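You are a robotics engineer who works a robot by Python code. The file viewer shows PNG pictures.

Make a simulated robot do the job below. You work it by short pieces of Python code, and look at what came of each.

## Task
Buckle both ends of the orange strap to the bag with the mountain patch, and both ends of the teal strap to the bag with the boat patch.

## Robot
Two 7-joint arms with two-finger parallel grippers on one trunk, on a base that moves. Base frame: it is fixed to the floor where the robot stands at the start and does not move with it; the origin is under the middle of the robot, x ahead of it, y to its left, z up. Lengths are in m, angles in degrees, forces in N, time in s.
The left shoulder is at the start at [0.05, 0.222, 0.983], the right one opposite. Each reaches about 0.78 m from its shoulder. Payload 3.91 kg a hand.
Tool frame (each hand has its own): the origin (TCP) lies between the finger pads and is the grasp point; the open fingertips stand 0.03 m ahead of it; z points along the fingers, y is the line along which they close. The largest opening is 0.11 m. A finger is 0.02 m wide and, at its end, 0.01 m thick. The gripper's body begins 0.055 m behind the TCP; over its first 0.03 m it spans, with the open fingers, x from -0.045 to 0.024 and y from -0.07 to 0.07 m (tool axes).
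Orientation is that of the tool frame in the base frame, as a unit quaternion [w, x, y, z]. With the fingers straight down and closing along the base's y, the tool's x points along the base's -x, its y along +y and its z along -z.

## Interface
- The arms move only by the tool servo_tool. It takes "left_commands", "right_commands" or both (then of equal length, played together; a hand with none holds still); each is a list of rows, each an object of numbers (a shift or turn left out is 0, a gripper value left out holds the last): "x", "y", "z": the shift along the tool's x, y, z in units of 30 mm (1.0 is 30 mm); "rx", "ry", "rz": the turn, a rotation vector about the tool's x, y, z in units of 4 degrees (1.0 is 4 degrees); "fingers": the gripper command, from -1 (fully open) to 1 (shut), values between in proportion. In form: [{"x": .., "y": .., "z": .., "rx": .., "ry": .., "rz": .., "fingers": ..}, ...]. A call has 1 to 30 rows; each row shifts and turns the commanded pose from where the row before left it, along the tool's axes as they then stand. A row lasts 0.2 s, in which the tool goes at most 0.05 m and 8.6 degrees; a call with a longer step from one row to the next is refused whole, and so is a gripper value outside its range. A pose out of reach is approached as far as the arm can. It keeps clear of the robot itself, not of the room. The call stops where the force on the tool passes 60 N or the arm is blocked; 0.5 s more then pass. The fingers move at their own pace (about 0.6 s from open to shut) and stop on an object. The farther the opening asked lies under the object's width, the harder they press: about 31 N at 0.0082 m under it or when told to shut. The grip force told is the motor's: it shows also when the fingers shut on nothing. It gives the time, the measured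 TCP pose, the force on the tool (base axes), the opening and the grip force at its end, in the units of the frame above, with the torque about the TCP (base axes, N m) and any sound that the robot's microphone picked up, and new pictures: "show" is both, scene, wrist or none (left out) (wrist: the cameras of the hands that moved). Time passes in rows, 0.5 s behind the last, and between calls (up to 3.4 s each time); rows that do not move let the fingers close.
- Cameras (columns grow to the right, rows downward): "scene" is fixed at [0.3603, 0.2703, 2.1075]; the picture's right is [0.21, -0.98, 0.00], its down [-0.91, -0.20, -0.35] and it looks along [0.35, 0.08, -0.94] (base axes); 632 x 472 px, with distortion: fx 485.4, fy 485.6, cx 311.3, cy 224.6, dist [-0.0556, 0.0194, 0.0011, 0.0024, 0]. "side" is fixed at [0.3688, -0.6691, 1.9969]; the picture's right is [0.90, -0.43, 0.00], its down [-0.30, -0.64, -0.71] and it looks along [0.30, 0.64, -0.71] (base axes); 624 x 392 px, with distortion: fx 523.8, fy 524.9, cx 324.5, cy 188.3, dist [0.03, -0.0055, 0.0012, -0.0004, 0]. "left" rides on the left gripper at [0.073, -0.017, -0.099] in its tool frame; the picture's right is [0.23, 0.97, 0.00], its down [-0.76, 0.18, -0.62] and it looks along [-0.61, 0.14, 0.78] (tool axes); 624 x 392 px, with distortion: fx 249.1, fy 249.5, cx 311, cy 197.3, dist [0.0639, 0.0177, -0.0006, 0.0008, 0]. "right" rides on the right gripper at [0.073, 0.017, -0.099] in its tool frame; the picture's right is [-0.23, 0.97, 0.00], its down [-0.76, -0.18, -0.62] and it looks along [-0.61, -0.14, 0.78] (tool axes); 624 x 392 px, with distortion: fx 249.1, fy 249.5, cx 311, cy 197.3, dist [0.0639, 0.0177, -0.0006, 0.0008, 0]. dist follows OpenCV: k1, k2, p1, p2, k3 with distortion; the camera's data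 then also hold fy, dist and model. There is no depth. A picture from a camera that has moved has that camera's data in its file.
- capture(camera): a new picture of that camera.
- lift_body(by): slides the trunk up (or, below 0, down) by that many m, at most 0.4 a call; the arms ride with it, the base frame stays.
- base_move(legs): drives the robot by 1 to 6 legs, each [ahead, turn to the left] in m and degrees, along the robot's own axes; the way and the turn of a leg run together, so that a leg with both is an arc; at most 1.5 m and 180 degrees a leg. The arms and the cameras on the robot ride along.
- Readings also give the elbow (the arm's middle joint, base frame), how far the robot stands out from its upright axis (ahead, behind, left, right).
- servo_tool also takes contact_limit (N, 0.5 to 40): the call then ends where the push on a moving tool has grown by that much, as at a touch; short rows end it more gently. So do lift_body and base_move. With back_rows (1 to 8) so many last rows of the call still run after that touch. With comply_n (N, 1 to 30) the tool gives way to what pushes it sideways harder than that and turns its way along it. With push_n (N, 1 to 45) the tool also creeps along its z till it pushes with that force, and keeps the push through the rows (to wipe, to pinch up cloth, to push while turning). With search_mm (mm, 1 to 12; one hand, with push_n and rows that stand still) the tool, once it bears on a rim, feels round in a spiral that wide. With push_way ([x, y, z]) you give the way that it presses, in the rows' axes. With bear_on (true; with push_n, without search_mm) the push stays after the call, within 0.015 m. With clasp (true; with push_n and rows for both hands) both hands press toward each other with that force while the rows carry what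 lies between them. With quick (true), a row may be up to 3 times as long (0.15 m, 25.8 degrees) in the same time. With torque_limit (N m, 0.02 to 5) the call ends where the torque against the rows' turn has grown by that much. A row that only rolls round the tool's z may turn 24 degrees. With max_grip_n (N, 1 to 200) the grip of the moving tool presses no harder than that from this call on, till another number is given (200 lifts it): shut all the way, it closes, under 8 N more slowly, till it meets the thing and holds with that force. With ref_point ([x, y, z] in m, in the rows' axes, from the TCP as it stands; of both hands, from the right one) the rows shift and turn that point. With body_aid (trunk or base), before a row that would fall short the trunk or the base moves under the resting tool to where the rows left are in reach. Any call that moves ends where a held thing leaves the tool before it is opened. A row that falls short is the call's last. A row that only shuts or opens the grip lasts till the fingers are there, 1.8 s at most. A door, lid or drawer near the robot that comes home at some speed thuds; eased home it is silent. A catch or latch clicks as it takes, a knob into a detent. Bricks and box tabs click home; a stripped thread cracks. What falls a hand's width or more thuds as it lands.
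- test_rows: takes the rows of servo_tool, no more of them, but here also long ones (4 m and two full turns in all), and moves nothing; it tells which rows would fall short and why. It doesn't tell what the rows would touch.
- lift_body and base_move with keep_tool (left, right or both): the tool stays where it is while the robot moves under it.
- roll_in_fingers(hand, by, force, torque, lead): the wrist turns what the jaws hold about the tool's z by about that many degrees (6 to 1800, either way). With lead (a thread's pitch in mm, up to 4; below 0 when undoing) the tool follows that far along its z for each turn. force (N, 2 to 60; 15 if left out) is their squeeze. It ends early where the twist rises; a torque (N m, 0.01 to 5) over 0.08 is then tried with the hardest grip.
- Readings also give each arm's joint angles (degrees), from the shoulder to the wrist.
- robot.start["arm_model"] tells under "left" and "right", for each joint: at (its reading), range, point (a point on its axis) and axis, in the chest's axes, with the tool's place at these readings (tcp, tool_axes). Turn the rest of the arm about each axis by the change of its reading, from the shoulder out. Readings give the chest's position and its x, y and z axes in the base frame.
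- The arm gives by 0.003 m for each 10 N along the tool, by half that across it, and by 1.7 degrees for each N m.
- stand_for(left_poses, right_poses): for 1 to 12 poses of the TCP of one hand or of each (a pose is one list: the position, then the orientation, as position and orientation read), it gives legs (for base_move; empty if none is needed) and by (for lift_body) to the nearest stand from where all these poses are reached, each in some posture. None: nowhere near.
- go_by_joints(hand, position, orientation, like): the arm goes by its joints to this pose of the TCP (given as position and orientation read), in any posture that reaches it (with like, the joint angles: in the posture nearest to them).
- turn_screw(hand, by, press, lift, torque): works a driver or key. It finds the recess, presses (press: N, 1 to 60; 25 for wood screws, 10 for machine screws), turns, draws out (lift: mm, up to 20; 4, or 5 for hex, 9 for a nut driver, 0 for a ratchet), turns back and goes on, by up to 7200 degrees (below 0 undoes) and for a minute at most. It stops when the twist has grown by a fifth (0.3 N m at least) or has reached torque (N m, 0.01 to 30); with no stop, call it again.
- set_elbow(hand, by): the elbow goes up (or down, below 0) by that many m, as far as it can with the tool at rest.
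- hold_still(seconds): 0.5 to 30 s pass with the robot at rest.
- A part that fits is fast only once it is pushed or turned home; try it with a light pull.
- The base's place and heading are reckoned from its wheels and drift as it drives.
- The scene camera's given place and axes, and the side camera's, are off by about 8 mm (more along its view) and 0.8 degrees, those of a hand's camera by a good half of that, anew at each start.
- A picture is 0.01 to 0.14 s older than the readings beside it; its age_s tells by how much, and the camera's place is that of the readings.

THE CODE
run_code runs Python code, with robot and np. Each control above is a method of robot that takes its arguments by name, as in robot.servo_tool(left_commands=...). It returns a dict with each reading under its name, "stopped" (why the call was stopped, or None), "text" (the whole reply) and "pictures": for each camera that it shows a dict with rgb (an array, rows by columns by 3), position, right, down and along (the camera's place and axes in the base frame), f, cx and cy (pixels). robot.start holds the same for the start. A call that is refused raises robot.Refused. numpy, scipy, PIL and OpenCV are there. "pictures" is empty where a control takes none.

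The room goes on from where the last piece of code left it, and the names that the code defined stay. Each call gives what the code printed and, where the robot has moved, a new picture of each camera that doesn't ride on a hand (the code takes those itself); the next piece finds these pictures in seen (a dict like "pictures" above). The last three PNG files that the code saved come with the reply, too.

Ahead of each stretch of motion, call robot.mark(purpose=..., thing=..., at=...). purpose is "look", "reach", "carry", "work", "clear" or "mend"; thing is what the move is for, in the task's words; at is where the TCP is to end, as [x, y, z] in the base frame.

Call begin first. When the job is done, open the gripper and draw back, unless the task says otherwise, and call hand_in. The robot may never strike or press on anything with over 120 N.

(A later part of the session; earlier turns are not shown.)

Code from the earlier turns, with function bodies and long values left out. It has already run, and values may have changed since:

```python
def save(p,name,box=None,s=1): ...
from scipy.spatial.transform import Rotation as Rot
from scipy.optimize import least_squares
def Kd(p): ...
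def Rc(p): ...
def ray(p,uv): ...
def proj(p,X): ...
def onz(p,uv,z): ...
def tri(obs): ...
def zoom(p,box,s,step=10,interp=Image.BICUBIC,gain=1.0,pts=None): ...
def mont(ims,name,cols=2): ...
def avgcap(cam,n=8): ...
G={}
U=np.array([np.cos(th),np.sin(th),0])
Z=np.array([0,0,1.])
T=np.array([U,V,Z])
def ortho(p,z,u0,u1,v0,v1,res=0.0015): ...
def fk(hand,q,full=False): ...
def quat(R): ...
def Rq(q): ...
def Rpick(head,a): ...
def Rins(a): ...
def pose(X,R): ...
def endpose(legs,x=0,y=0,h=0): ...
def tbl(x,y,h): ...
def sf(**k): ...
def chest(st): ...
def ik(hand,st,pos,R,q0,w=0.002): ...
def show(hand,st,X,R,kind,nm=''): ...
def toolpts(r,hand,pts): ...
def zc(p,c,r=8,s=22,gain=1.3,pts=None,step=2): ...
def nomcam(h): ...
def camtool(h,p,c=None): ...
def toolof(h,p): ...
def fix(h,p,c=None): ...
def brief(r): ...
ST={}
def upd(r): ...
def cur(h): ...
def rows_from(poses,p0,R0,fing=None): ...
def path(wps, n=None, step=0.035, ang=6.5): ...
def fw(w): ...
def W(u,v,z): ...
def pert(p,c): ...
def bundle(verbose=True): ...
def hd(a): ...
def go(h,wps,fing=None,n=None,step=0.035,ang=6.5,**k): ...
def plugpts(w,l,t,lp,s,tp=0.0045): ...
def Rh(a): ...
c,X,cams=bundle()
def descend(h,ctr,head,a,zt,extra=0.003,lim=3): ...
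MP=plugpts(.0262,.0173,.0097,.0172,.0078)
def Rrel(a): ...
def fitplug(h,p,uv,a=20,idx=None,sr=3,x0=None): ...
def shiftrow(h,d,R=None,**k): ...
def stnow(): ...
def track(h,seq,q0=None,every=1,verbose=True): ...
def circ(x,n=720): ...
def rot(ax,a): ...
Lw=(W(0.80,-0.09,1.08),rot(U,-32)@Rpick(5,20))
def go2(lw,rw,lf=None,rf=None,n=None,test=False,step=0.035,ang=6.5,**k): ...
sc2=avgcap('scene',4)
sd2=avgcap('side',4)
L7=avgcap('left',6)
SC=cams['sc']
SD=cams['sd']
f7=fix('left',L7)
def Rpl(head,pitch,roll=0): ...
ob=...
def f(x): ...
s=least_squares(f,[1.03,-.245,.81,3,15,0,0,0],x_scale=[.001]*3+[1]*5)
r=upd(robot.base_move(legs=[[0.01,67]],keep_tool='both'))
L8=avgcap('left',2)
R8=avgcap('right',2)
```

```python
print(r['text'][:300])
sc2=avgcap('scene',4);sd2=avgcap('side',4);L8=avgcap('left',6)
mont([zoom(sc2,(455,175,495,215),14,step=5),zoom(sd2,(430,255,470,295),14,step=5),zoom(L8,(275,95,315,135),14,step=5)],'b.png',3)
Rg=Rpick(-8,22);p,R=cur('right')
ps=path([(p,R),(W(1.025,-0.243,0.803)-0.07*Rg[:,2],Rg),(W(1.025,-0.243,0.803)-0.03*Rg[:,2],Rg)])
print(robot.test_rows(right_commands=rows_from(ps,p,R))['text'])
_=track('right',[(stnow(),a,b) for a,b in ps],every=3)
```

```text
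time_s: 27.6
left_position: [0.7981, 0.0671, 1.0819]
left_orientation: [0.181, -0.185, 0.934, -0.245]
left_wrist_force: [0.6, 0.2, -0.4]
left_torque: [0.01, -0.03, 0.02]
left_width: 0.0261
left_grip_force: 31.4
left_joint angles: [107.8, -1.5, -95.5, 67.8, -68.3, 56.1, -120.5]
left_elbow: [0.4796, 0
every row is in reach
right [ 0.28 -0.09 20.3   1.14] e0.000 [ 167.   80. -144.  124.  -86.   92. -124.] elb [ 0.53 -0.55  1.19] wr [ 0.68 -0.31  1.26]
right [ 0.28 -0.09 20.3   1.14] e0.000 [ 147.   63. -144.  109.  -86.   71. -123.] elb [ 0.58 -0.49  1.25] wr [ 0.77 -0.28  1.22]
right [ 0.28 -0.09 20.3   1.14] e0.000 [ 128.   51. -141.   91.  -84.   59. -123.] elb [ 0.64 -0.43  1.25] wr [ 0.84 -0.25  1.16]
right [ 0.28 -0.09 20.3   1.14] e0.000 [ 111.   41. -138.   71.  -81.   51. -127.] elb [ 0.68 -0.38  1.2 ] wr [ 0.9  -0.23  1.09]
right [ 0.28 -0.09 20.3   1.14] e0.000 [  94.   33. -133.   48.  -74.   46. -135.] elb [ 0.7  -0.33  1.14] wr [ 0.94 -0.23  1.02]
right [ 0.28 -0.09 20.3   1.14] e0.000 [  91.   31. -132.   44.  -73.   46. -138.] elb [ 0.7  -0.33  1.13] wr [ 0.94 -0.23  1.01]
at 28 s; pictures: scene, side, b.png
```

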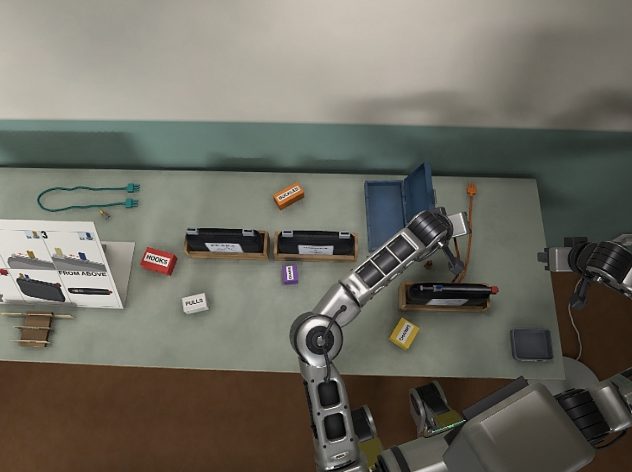

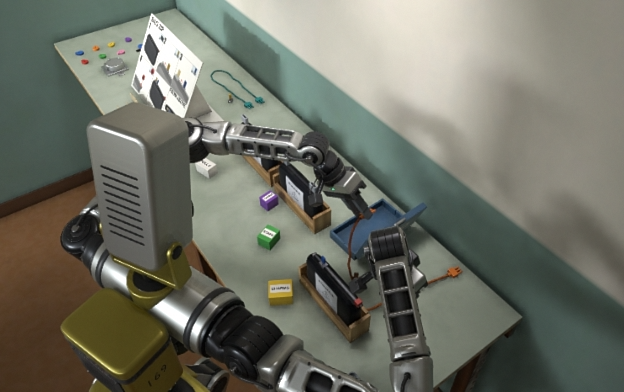

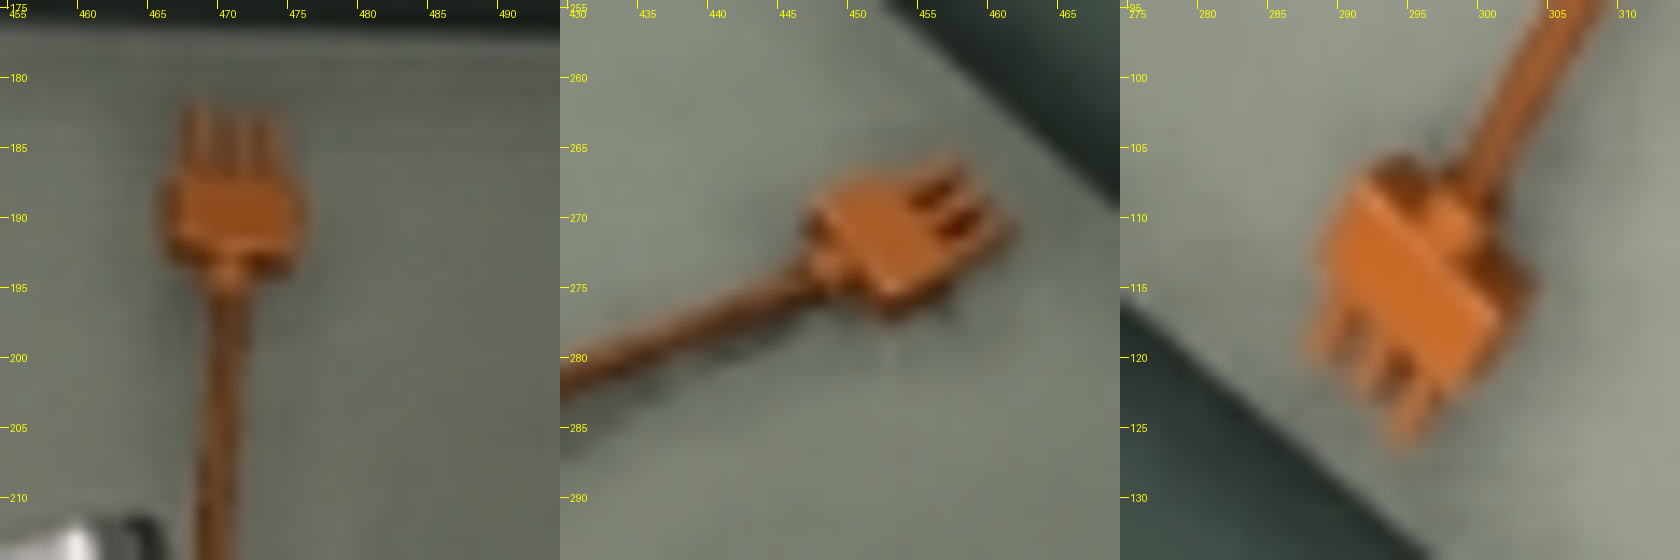

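```python
f8=fix('left',L8)
uv=[(291.6,107),(302,117.2),(297.6,123),(288,113.3),(288.5,120.6),(294.5,126.5)];idx=[0,1,2,3,6,7]
s=least_squares(lambda x:(proj(f8,W(x[0],x[1],0.805)+MP[idx]@Rpl(x[2],0).T)-np.array(uv)).ravel(),[1.025,-.243,-8],x_scale=[.001,.001,1]);print(s.x,s.fun.std())
ctr=W(s.x[0],s.x[1],0.805);hdg=s.x[2];Rg=Rpick(hdg,21)
r=go('right',[(W(0.88,-0.28,1.03),Rpick(hdg*.6,21)),(ctr-0.0015*hd(hdg)-0.072*Rg[:,2],Rg)],step=0.032)
R9=avgcap('right',6)
zoom(R9,(0,0,624,392),2,step=50).save('a.png')
zoom(R9,(250,85,370,190),10,step=5,gain=1.2).save('b.png')
```

```text
[ 1.02945151 -0.23534014 -6.47027067] 0.3231937871141348
stopped None t 31.0
left uvz [ 0.7966 -0.0835  1.0819] F [-0.9  1.5  0.3] w 0.0261 g 31.0 q [107.8, -1.5, -95.4, 67.8, -68.3, 56.1, -120.5]
right uvz [ 1.0023 -0.2317  0.8707] F [0.6 0.5 0.1] w 0.0399 g 0.0 q [94.3, 37.2, -121.1, 53.7, -85.4, 53.6, -134.2]
base (np.float64(0.279), np.float64(-0.092), 20.3) chest [0.2917, -0.0363, 1.1349] out [0.66, 0.293, 0.293, 0.458]
miss mm [-0.   1.1 -0.4] deg [ 0.01 -0.16  0.28]
at 31 s; pictures: scene, side, a.png, b.png
```

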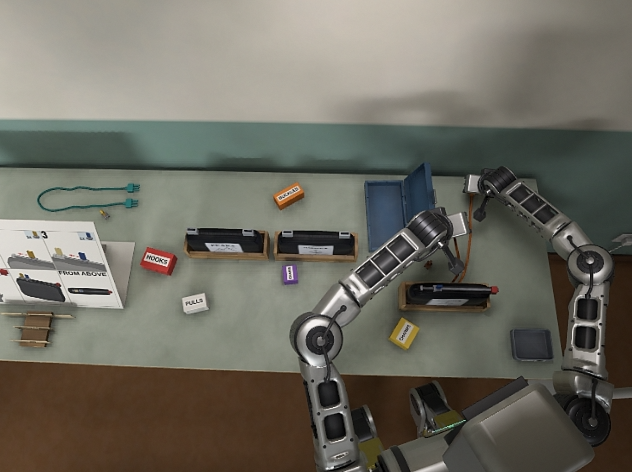

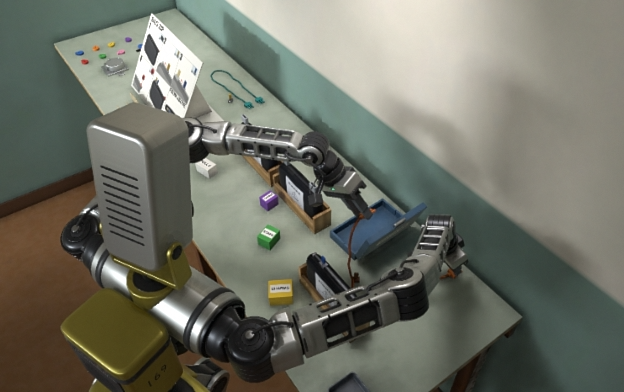

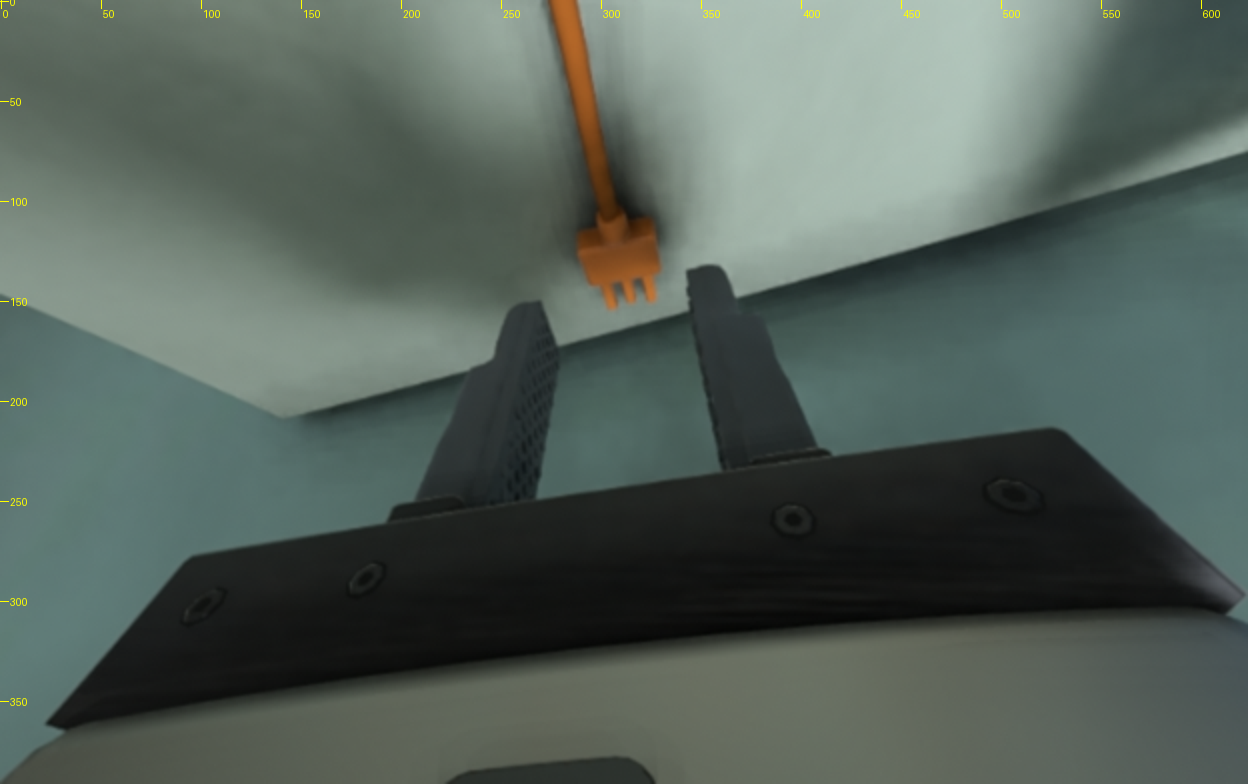

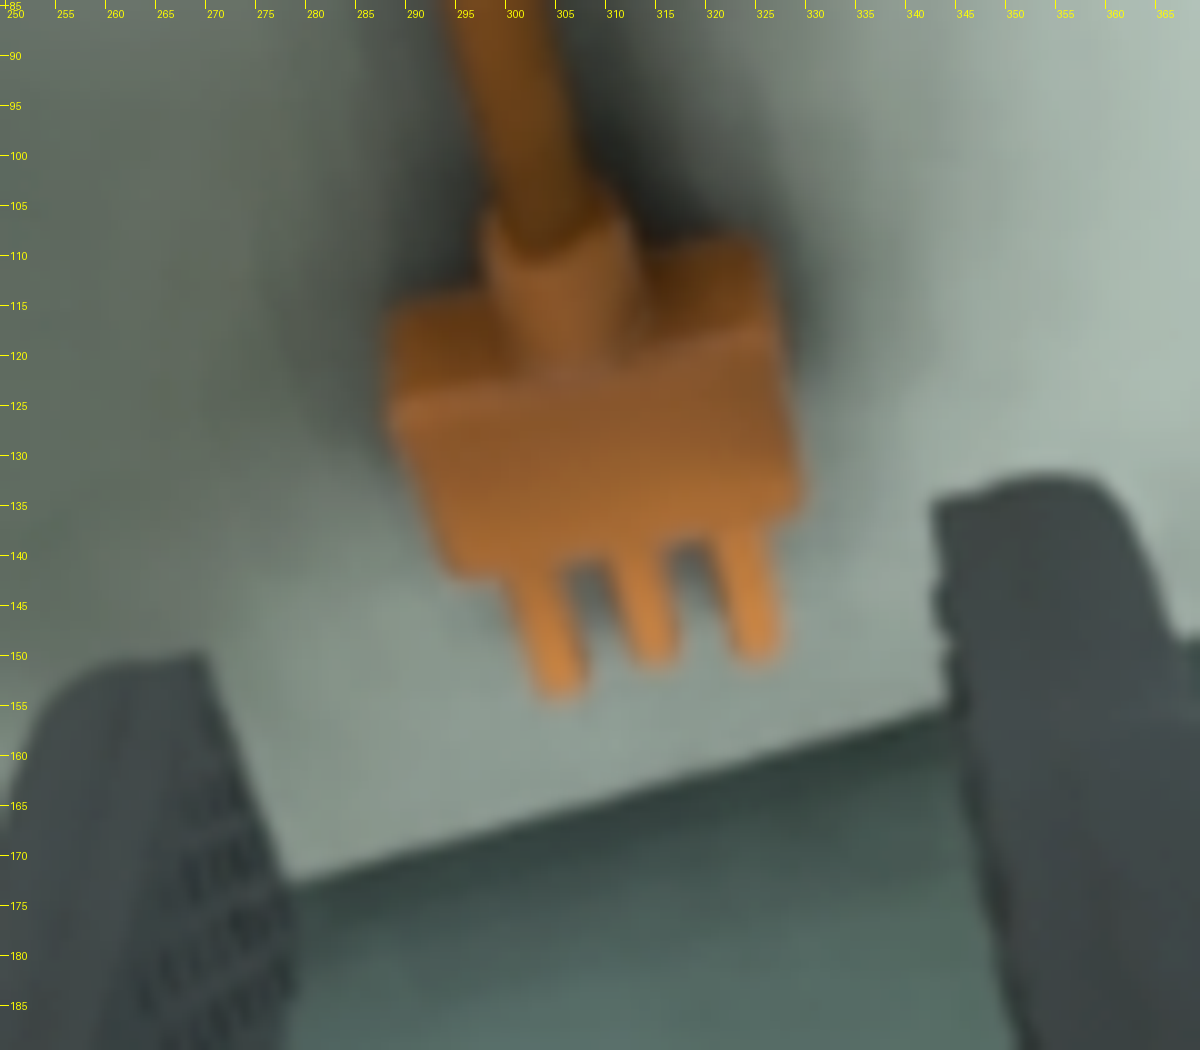

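```python
print(proj(camtool('right',R9),np.array([[.01,-.02,.03],[-.01,-.02,.03],[.01,.02,.03]])), 'seen (269.9,149.5),(279,176),(342.5,134.3)')
def fitflat(h,p,uv,x0,idx=None,zs=0.002):
    idx=list(range(8)) if idx is None else idx;cam=fix(h,p)
    s=least_squares(lambda x:np.r_[(proj(cam,W(*x[:3])+MP[idx]@Rpl(x[3],x[4]).T)-np.array(uv)).ravel()/0.5,(x[2]-0.8055)/zs,x[4]/3],list(x0)+[0],x_scale=[.001]*3+[1,1])
    print('plug',s.x.round(4),'rms',(s.fun[:-2].std()*.5).round(2));return W(*s.x[:3]),s.x[3]
uv=[(287.8,125.2),(327.3,116.6),(330.5,135.6),(294.3,143.2),(287.6,114.6),(326,107.2),(306,154.6),(325.4,151.2)]
fitflat('right',R9,uv,[1.03,-.235,.805,-6],zs=1)
ctr,hdg=fitflat('right',R9,uv,[1.03,-.235,.805,-6],zs=0.001)
```

```text
[[270.26993253 149.00525173]
 [280.82759142 177.94002867]
 [341.13937092 134.27151337]] seen (269.9,149.5),(279,176),(342.5,134.3)
plug [ 1.0255 -0.2333  0.8059 -7.6717 -1.1088] rms 0.26
plug [ 1.0257 -0.2333  0.8057 -7.6681 -1.2024] rms 0.26
at 31 s; pictures: none, as the robot has not moved
```

```python
r=descend('right',ctr-0.0005*hd(hdg),hdg,21,0.8005)
R10=avgcap('right',6);zoom(R10,(245,105,365,205),10,step=5,gain=1.3).save('a.png')
```

```text
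stopped None t 34.5
left uvz [ 0.7963 -0.0835  1.082 ] F [ 0.5 -0.3  0.3] w 0.0261 g 31.2 q [107.8, -1.5, -95.4, 67.8, -68.3, 56.1, -120.5]
right uvz [ 1.0123 -0.2327  0.8315] F [-0.6  0.1  2.3] w 0.0399 g 0.2 q [87.2, 32.6, -119.4, 43.4, -83.4, 50.9, -137.3]
base (np.float64(0.279), np.float64(-0.092), 20.3) chest [0.2914, -0.0363, 1.135] out [0.67, 0.293, 0.293, 0.437]
rel mm [-1.3 -1.7 -0.4] [-0.07 -0.11 -0.18]
at 34 s; pictures: scene, side, a.png
```

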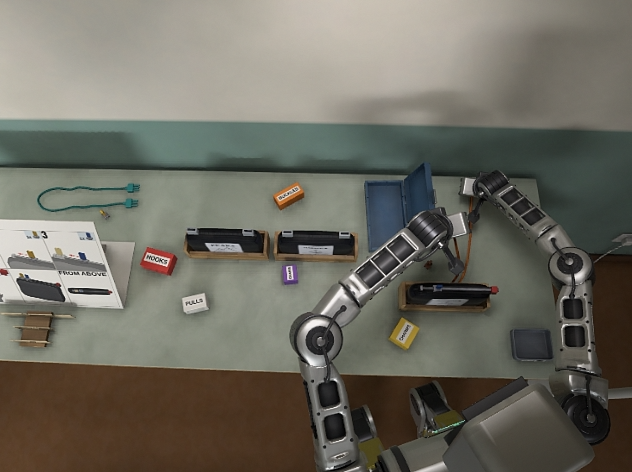

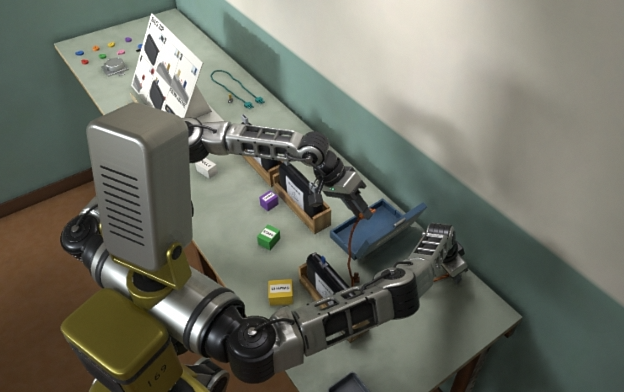

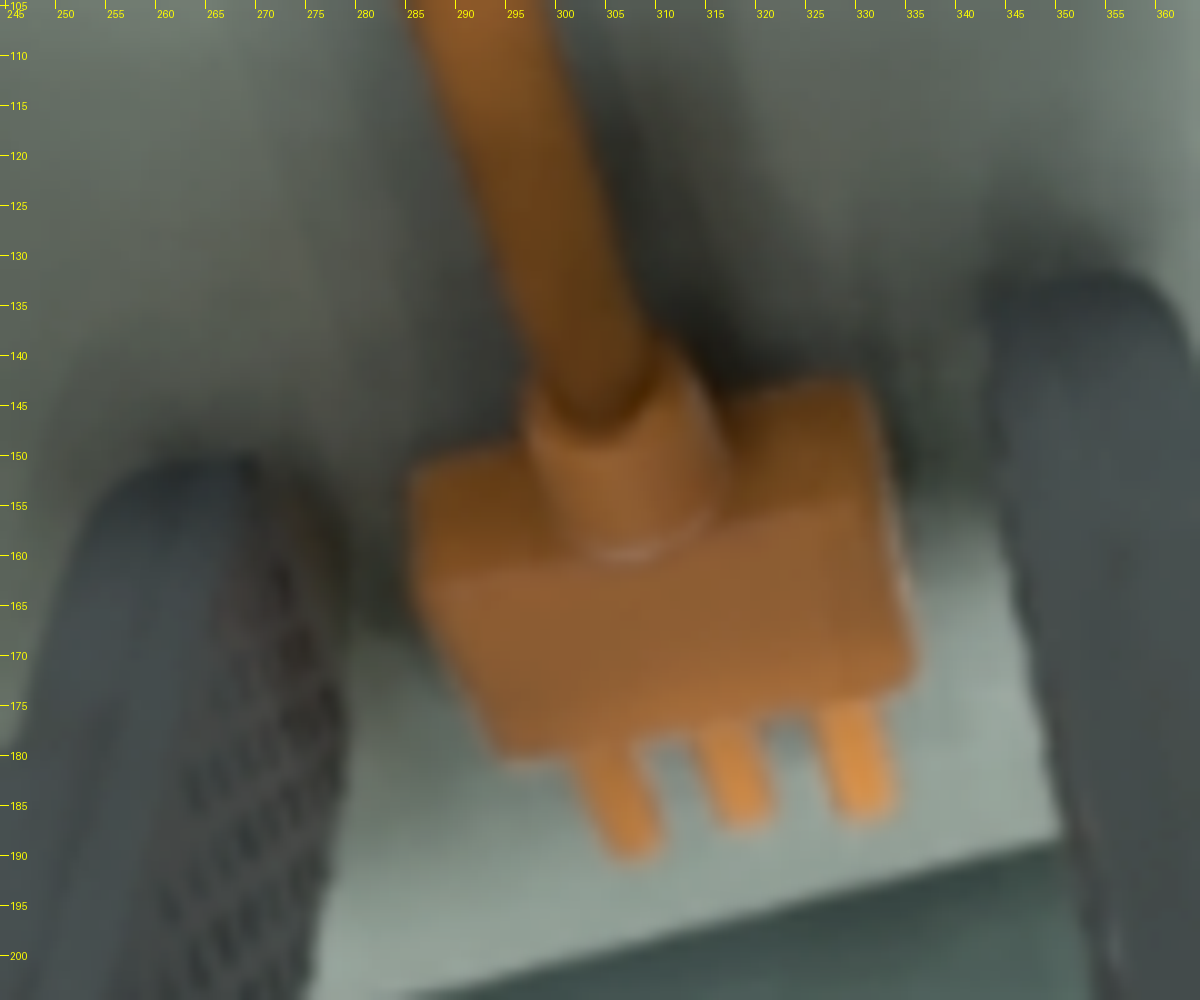

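```python
pp,RR=fitplug('right',R10,[(285.2,164),(333.5,153),(337,173.3),(294.2,182.3),(285.2,150.6),(331,141.2),(307.8,190.8),(331,187)],a=21,sr=0.5)
off=Rrel(21).T@(pp-[0,0,.03])
d=Rh(hdg)@np.array([0,off[1],0.0012]);print(d)
r=upd(robot.servo_tool(right_commands=[shiftrow('right',d),dict(fingers=1.0),dict(fingers=1.0)]));brief(r)
R11=avgcap('right',6);zoom(R11,(245,105,365,205),10,step=5,gain=1.3).save('a.png')
```

```text
plug in tool mm [-2.1  1.  28. ] from tip, plug axes [1.2 1.  2.6] rot [-0.5 -0.4 -0.2] rms 0.47 sig [0.5 0.1 0.9] [0.4 0.4 0.3]
[-5.43563281e-05  9.93426063e-04  1.20000000e-03]
stopped None t 35.3
left uvz [ 0.7965 -0.0835  1.0819] F [ 0.3  0.3 -0.6] w 0.0261 g 31.1 q [107.8, -1.5, -95.4, 67.8, -68.3, 56.1, -120.5]
right uvz [ 1.0112 -0.2326  0.831 ] F [-0.  -0.2 -0.2] w 0.0262 g 31.0 q [87.3, 32.6, -119.4, 43.5, -83.5, 51.0, -137.1]
base (np.float64(0.279), np.float64(-0.092), 20.3) chest [0.2917, -0.0363, 1.1349] out [0.668, 0.293, 0.293, 0.436]
at 35 s; pictures: scene, side, a.png
```

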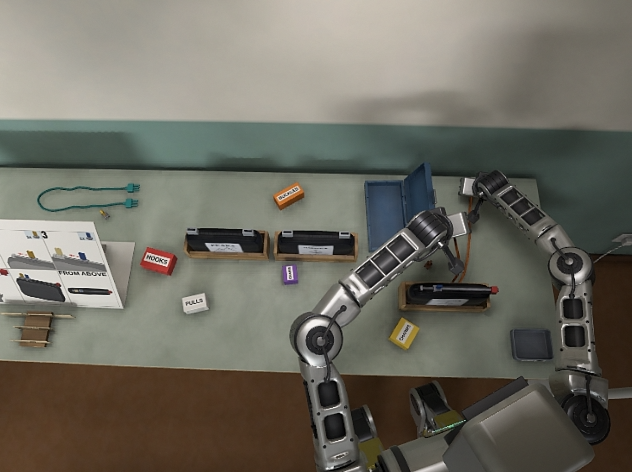

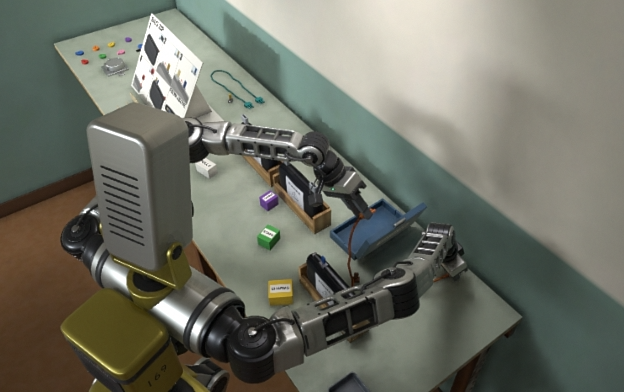

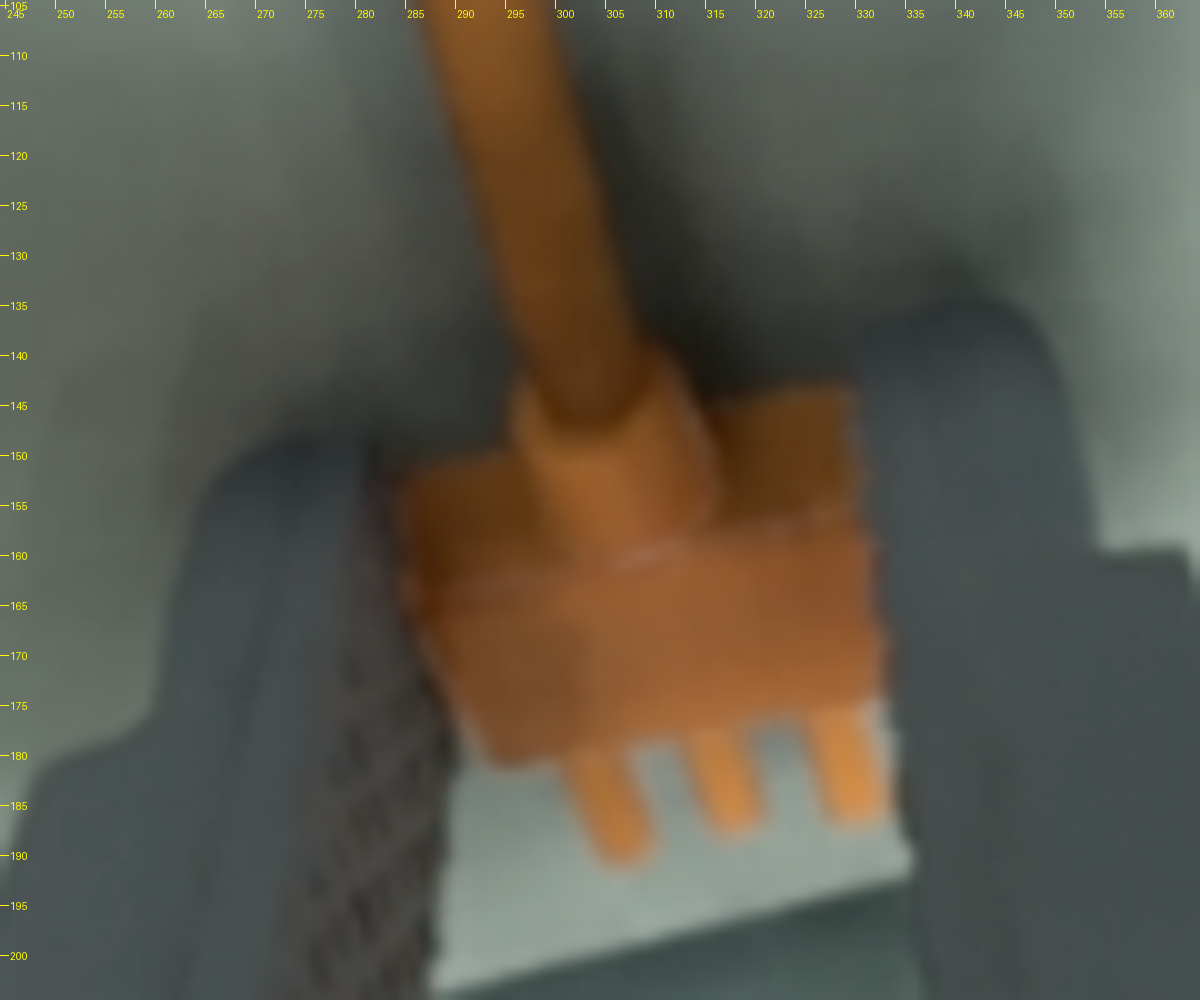

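```python
def Rypr(yaw,down,roll):
    # roll 0: camera up; tool z heads yaw, dips by down
    return rot(Z,yaw)@Rins(down)@rot([0,0,1],roll)
s0=stnow()
lw1=[(W(0.815,-0.05,1.17),rot(U,-18)@Rpick(0,32)),(W(0.80,0.02,1.25),Rypr(-5,45,150))]
rw1=[(W(0.99,-0.235,0.93),Rpick(-5,24)),(W(0.93,-0.23,1.10),Rypr(0,55,-170)),(W(0.88,-0.21,1.23),Rypr(8,45,-150))]
print(np.round(Rypr(0,70,180)-Rpick(0,20),3).max(), (T@Rypr(0,45,90)[:,0]).round(2))
def seqof(h,wps,st,n,start=None):
    return [(st,a,b) for a,b in path([cur(h) if start is None else start]+wps,n)]
cL=(W(0.70,0.20,1.25),Rypr(8,45,0));cR=(W(0.795,-0.06,1.25),Rypr(28,45,0))
lw2=[(W(0.75,0.12,1.26),Rypr(0,45,75)),cL];rw2=[(W(0.84,-0.14,1.26),Rypr(18,45,-75)),cR]
oL=track('left',seqof('left',lw1,s0,4)+seqof('left',lw2,s0,6,lw1[-1]))
oR=track('right',seqof('right',rw1,s0,5)+seqof('right',rw2,s0,6,rw1[-1]))
def ride(w,sa,sb):
    ca,Ra=chest(sa);cb,Rb=chest(sb);return cb+Rb@Ra.T@(w[0]-ca),Rb@Ra.T@w[1]
def inspose(X,a=20,dz=0.011): R=Rins(a);return X+dz*Z-0.03*R[:,2],R
for sB in [(0.2,0.25,20,1.135),(0.16,0.38,8,1.135)]:
    print(sB)
    track('left',seqof('left',[inspose(G['M1'])],sB,4,ride(cL,s0,sB)),oL[-1][0],every=3)
    track('right',seqof('right',[inspose(G['M2'])],sB,4,ride(cR,s0,sB)),oR[-1][0],every=3)
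```

```text
0.0 [ 0. -1.  0.]
left [ 0.28 -0.09 20.3   1.13] e0.000 [ 112.   -3.  -95.   64.  -70.   59. -123.] elb [0.52 0.2  1.24] wr [ 0.73 -0.    1.27]
left [ 0.28 -0.09 20.3   1.13] e0.000 [ 120.   -2.  -96.   64.  -73.   63. -125.] elb [0.5  0.19 1.28] wr [0.71 0.   1.33]
left [ 0.28 -0.09 20.3   1.13] e0.000 [ 128.    3.  -99.   69.  -77.   63. -111.] elb [0.47 0.21 1.32] wr [0.68 0.02 1.37]
left [ 0.28 -0.09 20.3   1.13] e0.000 [ 132.    6. -100.   72.  -79.   64. -105.] elb [0.46 0.22 1.33] wr [0.67 0.03 1.38]
left [ 0.28 -0.09 20.3   1.13] e0.000 [ 133.   10. -101.   76.  -79.   64.  -90.] elb [0.44 0.24 1.33] wr [0.66 0.05 1.39]
left [ 0.28 -0.09 20.3   1.13] e0.000 [ 136.   16. -104.   82.  -78.   63.  -62.] elb [0.42 0.27 1.34] wr [0.64 0.08 1.39]
left [ 0.28 -0.09 20.3   1.13] e0.000 [ 140.   23. -107.   88.  -76.   63.  -28.] elb [0.39 0.29 1.34] wr [0.61 0.12 1.39]
left [ 0.28 -0.09 20.3   1.13] e0.000 [ 144.   30. -112.   95.  -77.   62.    8.] elb [0.36 0.31 1.35] wr [0.59 0.15 1.39]
left [ 0.28 -0.09 20.3   1.13] e0.000 [ 147.   34. -115.   98.  -77.   62.   36.] elb [0.33 0.33 1.35] wr [0.57 0.17 1.39]
left [ 0.28 -0.09 20.3   1.13] e0.000 [ 149.   36. -117.  100.  -76.   63.   49.] elb [0.32 0.33 1.35] wr [0.57 0.18 1.38]
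right [ 0.28 -0.09 20.3   1.13] e0.000 [  96.   38. -121.   56.  -88.   54. -132.] elb [ 0.69 -0.36  1.15] wr [ 0.93 -0.23  1.06]
right [ 0.28 -0.09 20.3   1.13] e0.000 [ 109.   47. -121.   75.  -94.   61. -124.] elb [ 0.67 -0.41  1.2 ] wr [ 0.89 -0.23  1.15]
right [ 0.28 -0.09 20.3   1.13] e0.000 [ 124.   55. -117.   91.  -99.   71. -114.] elb [ 0.63 -0.45  1.23] wr [ 0.83 -0.23  1.25]
right [ 0.28 -0.09 20.3   1.13] e0.000 [ 134.   57. -112.   96.  -98.   77. -104.] elb [ 0.61 -0.46  1.25] wr [ 0.77 -0.23  1.33]
right [ 0.28 -0.09 20.3   1.13] e0.000 [ 138.   56. -109.   97.  -97.   80.  -99.] elb [ 0.6  -0.46  1.27] wr [ 0.75 -0.23  1.36]
right [ 0.28 -0.09 20.3   1.13] e0.000 [ 138.   54. -108.   96.  -95.   81.  -86.] elb [ 0.61 -0.45  1.27] wr [ 0.74 -0.22  1.37]
right [ 0.28 -0.09 20.3   1.13] e0.000 [ 139.   51. -106.   96.  -91.   81.  -60.] elb [ 0.61 -0.44  1.28] wr [ 0.73 -0.2   1.39]
right [ 0.28 -0.09 20.3   1.13] e0.000 [ 139.   49. -104.   97.  -90.   80.  -25.] elb [ 0.61 -0.43  1.29] wr [ 0.71 -0.18  1.39]
right [ 0.28 -0.09 20.3   1.13] e0.000 [ 139.   45. -103.   98.  -87.   79.   10.] elb [ 0.61 -0.41  1.3 ] wr [ 0.7  -0.16  1.4 ]
right [ 0.28 -0.09 20.3   1.13] e0.000 [ 138.   42. -102.  100.  -86.   77.   39.] elb [ 0.62 -0.4   1.31] wr [ 0.68 -0.13  1.39]
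right [ 0.28 -0.09 20.3   1.13] e0.000 [ 138.   41. -102.  101.  -87.   75.   54.] elb [ 0.62 -0.4   1.31] wr [ 0.68 -0.12  1.38]
(0.2, 0.25, 20, 1.135)
left [ 0.2   0.25 20.    1.14] e0.000 [ 144.   35. -120.  104.  -88.   53.   57.] elb [0.27 0.68 1.33] wr [0.51 0.52 1.33]
left [ 0.2   0.25 20.    1.14] e0.008 [  61.   24.  -64.   83. -164.   41.   49.] elb [0.37 0.66 1.01] wr [0.62 0.53 1.04]
right [ 0.2   0.25 20.    1.14] e0.000 [ 134.   39. -106.  106.  -99.   71.   67.] elb [ 0.55 -0.04  1.3 ] wr [0.6  0.24 1.33]
right [ 0.2   0.25 20.    1.14] e0.000 [ 101.    9. -122.   87. -148.   82.  118.] elb [0.61 0.13 1.18] wr [0.62 0.38 1.04]
(0.16, 0.38, 8, 1.135)
left [0.16 0.38 8.   1.14] e0.000 [ 144.   34. -121.  104.  -88.   54.   59.] elb [0.31 0.78 1.34] wr [0.52 0.58 1.33]
left [0.16 0.38 8.   1.14] e0.000 [ 101.   16. -126.   84. -164.   47.  114.] elb [0.45 0.71 1.18] wr [0.62 0.53 1.04]
right [0.16 0.38 8.   1.14] e0.000 [ 133.   40. -106.  106.  -98.   69.   64.] elb [0.44 0.02 1.3 ] wr [0.55 0.28 1.33]
right [0.16 0.38 8.   1.14] e0.000 [  98.   17. -118.   88. -158.   69.  111.] elb [0.54 0.14 1.16] wr [0.62 0.38 1.04]
at 35 s; pictures: none, as the robot has not moved
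```

```python
def ikj3(hand,st,pos,R,q0,j3):
    c,Rb=chest(st);p=Rb.T@(pos-c);Rr=Rb.T@R;q0=np.array(q0,float)
    def f(x):
        t,Rt=fk(hand,np.r_[x[:2],j3,x[2:]]); return np.r_[(t-p)*10,Rot.from_matrix(Rt@Rr.T).as_rotvec()*2]
    s=least_squares(f,np.delete(q0,2),x_scale=50,max_nfev=40);q=np.r_[s.x[:2],j3,s.x[2:]]
    pts=fk(hand,q,True)[2];return q,np.linalg.norm(s.fun),(pts@Rb.T+c)@T.T
for sB in [(0.2,0.25,20,1.135),(0.2,0.25,20,1.0),(0.16,0.38,8,1.135),(0.16,0.38,8,1.0),(0.22,0.42,5,1.0)]:
    for h,k in(('left','M1'),('right','M2')):
        out=[]
        for j3 in (-90,-110,-130):
            q,e,pts=ikj3(h,sB,*inspose(G[k]),[95,20,j3,85,-150,60,100],j3);out.append((q.round(0).astype(int).tolist(),round(pts[3][2],2)))
        print(sB,h,out)
```

```text
(0.2, 0.25, 20, 1.135) left [([78, 28, -90, 83, -166, 37, 74], np.float64(1.08)), ([91, 26, -110, 83, -169, 34, 95], np.float64(1.13)), ([103, 19, -130, 83, -175, 32, 120], np.float64(1.19))]
(0.2, 0.25, 20, 1.135) right [([77, 16, -90, 87, -173, 90, 95], np.float64(1.07)), ([92, 13, -110, 87, -157, 86, 109], np.float64(1.14)), ([106, 5, -130, 87, -142, 78, 124], np.float64(1.21))]
(0.2, 0.25, 20, 1.0) left [([95, 29, -90, 85, -142, 43, 62], np.float64(1.02)), ([108, 27, -110, 85, -141, 35, 78], np.float64(1.08)), ([121, 20, -130, 85, -146, 26, 100], np.float64(1.14))]
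(0.2, 0.25, 20, 1.0) right [([96, 17, -90, 90, -154, 94, 89], np.float64(1.03)), ([112, 14, -110, 90, -139, 85, 102], np.float64(1.1)), ([126, 6, -130, 90, -124, 72, 114], np.float64(1.17))]
(0.16, 0.38, 8, 1.135) left [([77, 24, -90, 84, -171, 53, 83], np.float64(1.07)), ([91, 22, -110, 84, -167, 50, 99], np.float64(1.13)), ([104, 15, -130, 84, -163, 47, 118], np.float64(1.19))]
(0.16, 0.38, 8, 1.135) right [([77, 22, -90, 88, -172, 74, 90], np.float64(1.07)), ([92, 20, -110, 88, -162, 71, 104], np.float64(1.14)), ([105, 12, -130, 88, -153, 65, 120], np.float64(1.2))]
(0.16, 0.38, 8, 1.0) left [([95, 25, -90, 87, -150, 57, 74], np.float64(1.02)), ([109, 23, -110, 87, -144, 50, 88], np.float64(1.09)), ([122, 15, -130, 87, -141, 41, 104], np.float64(1.14))]
(0.16, 0.38, 8, 1.0) right [([96, 23, -90, 91, -153, 77, 83], np.float64(1.03)), ([111, 20, -110, 91, -143, 70, 96], np.float64(1.1)), ([125, 13, -130, 91, -133, 59, 109], np.float64(1.16))]
(0.22, 0.42, 5, 1.0) left [([96, 29, -90, 104, -153, 72, 81], np.float64(1.03)), ([113, 26, -110, 104, -146, 64, 96], np.float64(1.1)), ([129, 18, -130, 104, -142, 54, 112], np.float64(1.17))]
(0.22, 0.42, 5, 1.0) right [([97, 29, -90, 107, -153, 84, 86], np.float64(1.03)), ([114, 26, -110, 107, -144, 76, 100], np.float64(1.11)), ([131, 17, -130, 107, -136, 64, 115], np.float64(1.18))]
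at 35 s; pictures: none, as the robot has not moved
```

```python
go2(lw1,rw1,test=True,step=0.028)
robot.mark(purpose='carry',thing='orange strap',at=[float(x) for x in rw1[-1][0]])
r=go2(lw1,rw1,step=0.028)
La=avgcap('left',2);Ra=avgcap('right',2)
mont([zoom(La,(0,0,624,392),1,step=50),zoom(Ra,(0,0,624,392),1,step=50)],'a.png',2)
sd3=avgcap('side',2);sc3=avgcap('scene',2)
mont([zoom(sc3,(390,150,590,350),4,step=20),zoom(sd3,(280,130,480,330),4,step=20)],'b.png')
```

```text
18 every row is in reach
stopped None t 39.4
left uvz [0.8003 0.0211 1.2475] F [ 0.5  0.  -1.3] w 0.0261 g 30.7 q [131.8, 6.2, -100.2, 73.0, -79.7, 64.2, -104.2]
right uvz [ 0.8823 -0.2087  1.2296] F [0.8 0.8 0.3] w 0.0262 g 31.3 q [143.2, 54.1, -116.4, 96.8, -93.5, 76.4, -98.4]
base (np.float64(0.279), np.float64(-0.092), 20.3) chest [0.2918, -0.0363, 1.1356] out [0.561, 0.293, 0.299, 0.524]
left miss [ 1.3  1.2 -1. ] 0.2 elb [0.46 0.23 1.33]
right miss [2.5 1.7 0.6] 0.4 elb [ 0.6  -0.46  1.28]
at 39 s; pictures: scene, side, a.png, b.png
```

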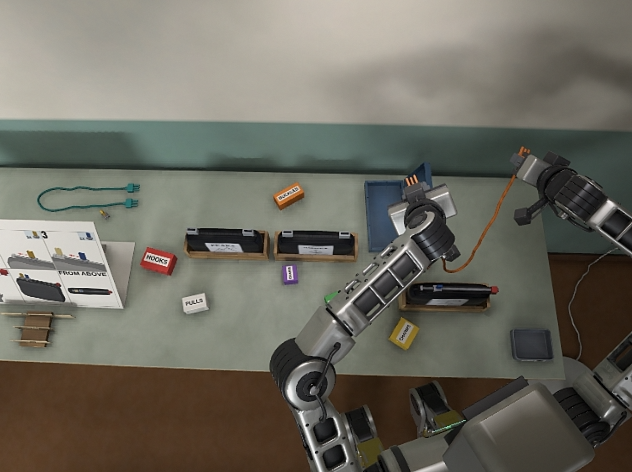

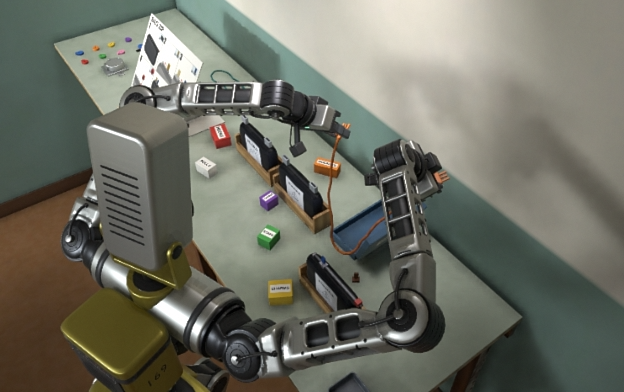

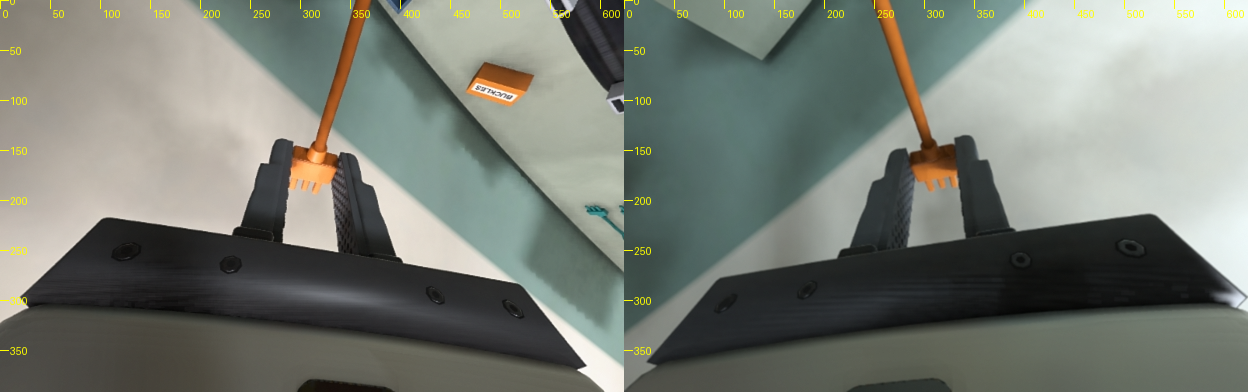

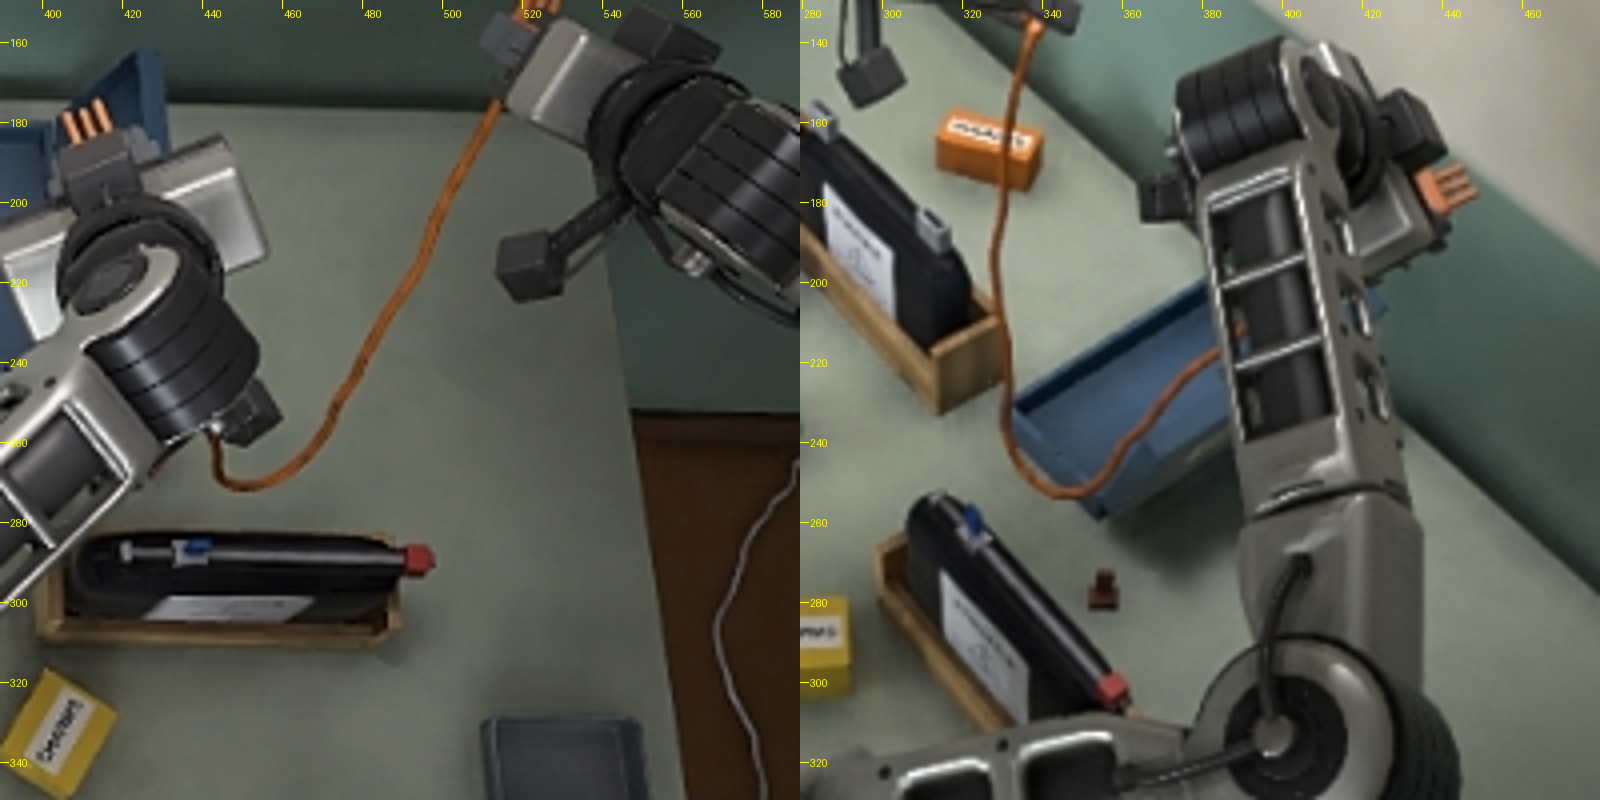

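```python
print(T@tri([(SC,(450,272)),(SD,(346,253))])[0])
lw2=[(W(0.77,0.115,1.28),Rypr(0,45,75)),(W(0.70,0.195,1.25),Rypr(8,45,0))];rw2=[(W(0.86,-0.15,1.27),Rypr(18,45,-75)),(W(0.795,-0.06,1.25),Rypr(26,45,0))]
go2(lw2,rw2,test=True,ang=7.5)
r=go2(lw2,rw2,ang=7.5)
La=avgcap('left',2);Ra=avgcap('right',2)
mont([zoom(La,(0,0,624,392),1,step=50),zoom(Ra,(0,0,624,392),1,step=50)],'a.png',2)
```

```text
[ 0.7366101  -0.11796522  0.97196134]
24 every row is in reach
stopped None t 44.7
left uvz [0.6974 0.1954 1.2488] F [ 0.3  1.  -0.5] w 0.0261 g 30.8 q [150.1, 35.3, -118.0, 101.2, -75.8, 62.2, 50.7]
right uvz [ 0.7952 -0.0623  1.2501] F [ 0.7 -0.3 -0.1] w 0.0262 g 31.2 q [145.2, 39.3, -111.3, 101.5, -82.7, 70.1, 54.9]
base (np.float64(0.279), np.float64(-0.092), 20.3) chest [0.2913, -0.035, 1.1339] out [0.523, 0.293, 0.451, 0.466]
left miss [-1.2  0.7 -1. ] 0.1 elb [0.32 0.33 1.35]
right miss [ 1.5 -2.3  1. ] 0.5 elb [ 0.59 -0.4   1.33]
at 45 s; pictures: scene, side, a.png
```

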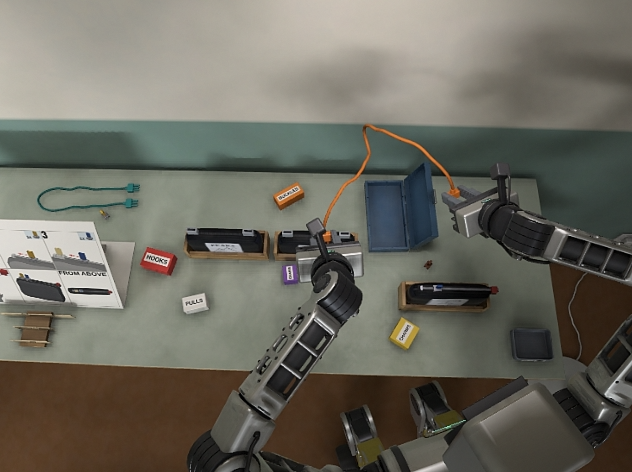

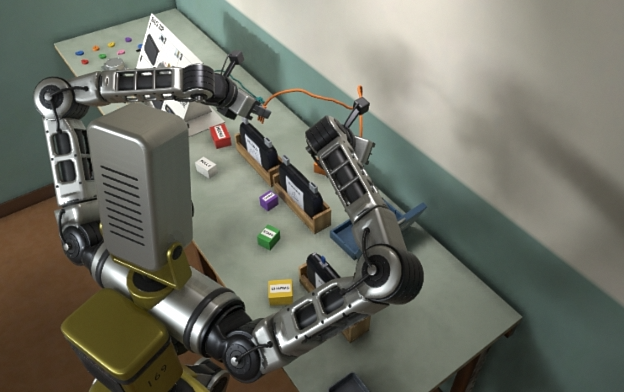

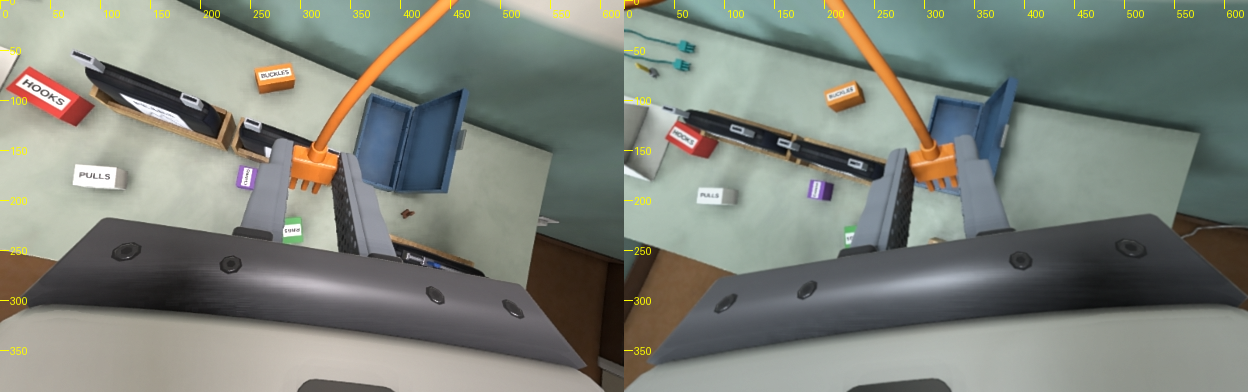

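```python
La=avgcap('left',4);Ra=avgcap('right',4)
def plan(legs):
    b=ST['robot x, y, heading'];return [tuple(map(float,tbl(*endpose(legs[:i+1],*b)))) for i in range(len(legs))]
legs=[[-0.04,80],[0.46,0],[0.04,-88]];print(plan(legs))
robot.mark(purpose='carry',thing='orange strap to the bag with the mountain patch',at=[float(x) for x in inspose(G['M1'])[0]+0.05*Z])
r=upd(robot.base_move(legs=legs));brief(r)
```

```text
[(0.261, -0.124, 100.3), (0.179, 0.328, 100.3), (0.199, 0.359, 12.3)]
stopped None t 54.9
left uvz [0.6409 0.5918 1.249 ] F [0.3 0.  0. ] w 0.0261 g 31.0 q [149.9, 35.4, -117.7, 101.2, -75.8, 62.3, 50.5]
right uvz [0.7065 0.326  1.2498] F [ 0.6  0.1 -0.6] w 0.0262 g 30.9 q [145.2, 39.0, -111.3, 101.5, -82.9, 70.4, 55.5]
base (np.float64(0.191), np.float64(0.358), 13.3) chest [0.1214, 0.3881, 1.1343] out [0.523, 0.293, 0.451, 0.464]
at 55 s; pictures: scene, side
```

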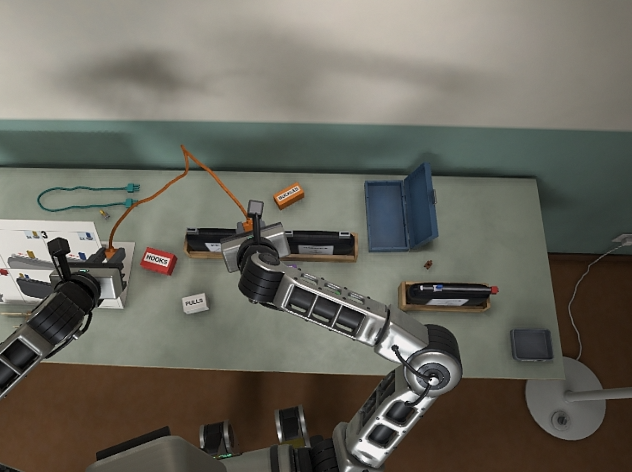

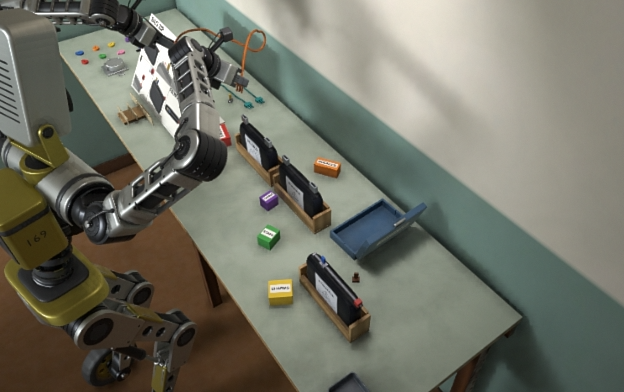

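```python
Lb=avgcap('left',6);Rb_=avgcap('right',6)
mont([zoom(Lb,(0,0,624,300),2,step=50),zoom(Rb_,(0,0,624,300),2,step=50)],'a.png',1)
for h,p in(('left',Lb),('right',Rb_)): print(h,[proj(fix(h,p),G[k]).round(0) for k in('M1','M2','B1','B2')])
sd4=avgcap('side',3);zoom(sd4,(0,0,320,392),3,step=20,gain=1.3).save('b.png')
```

```text
left [array([[338., 115.]]), array([[416., 134.]]), array([[465., 146.]]), array([[538., 163.]])]
right [array([[239., 127.]]), array([[317., 138.]]), array([[377., 145.]]), array([[476., 157.]])]
at 55 s; pictures: a.png, b.png
```

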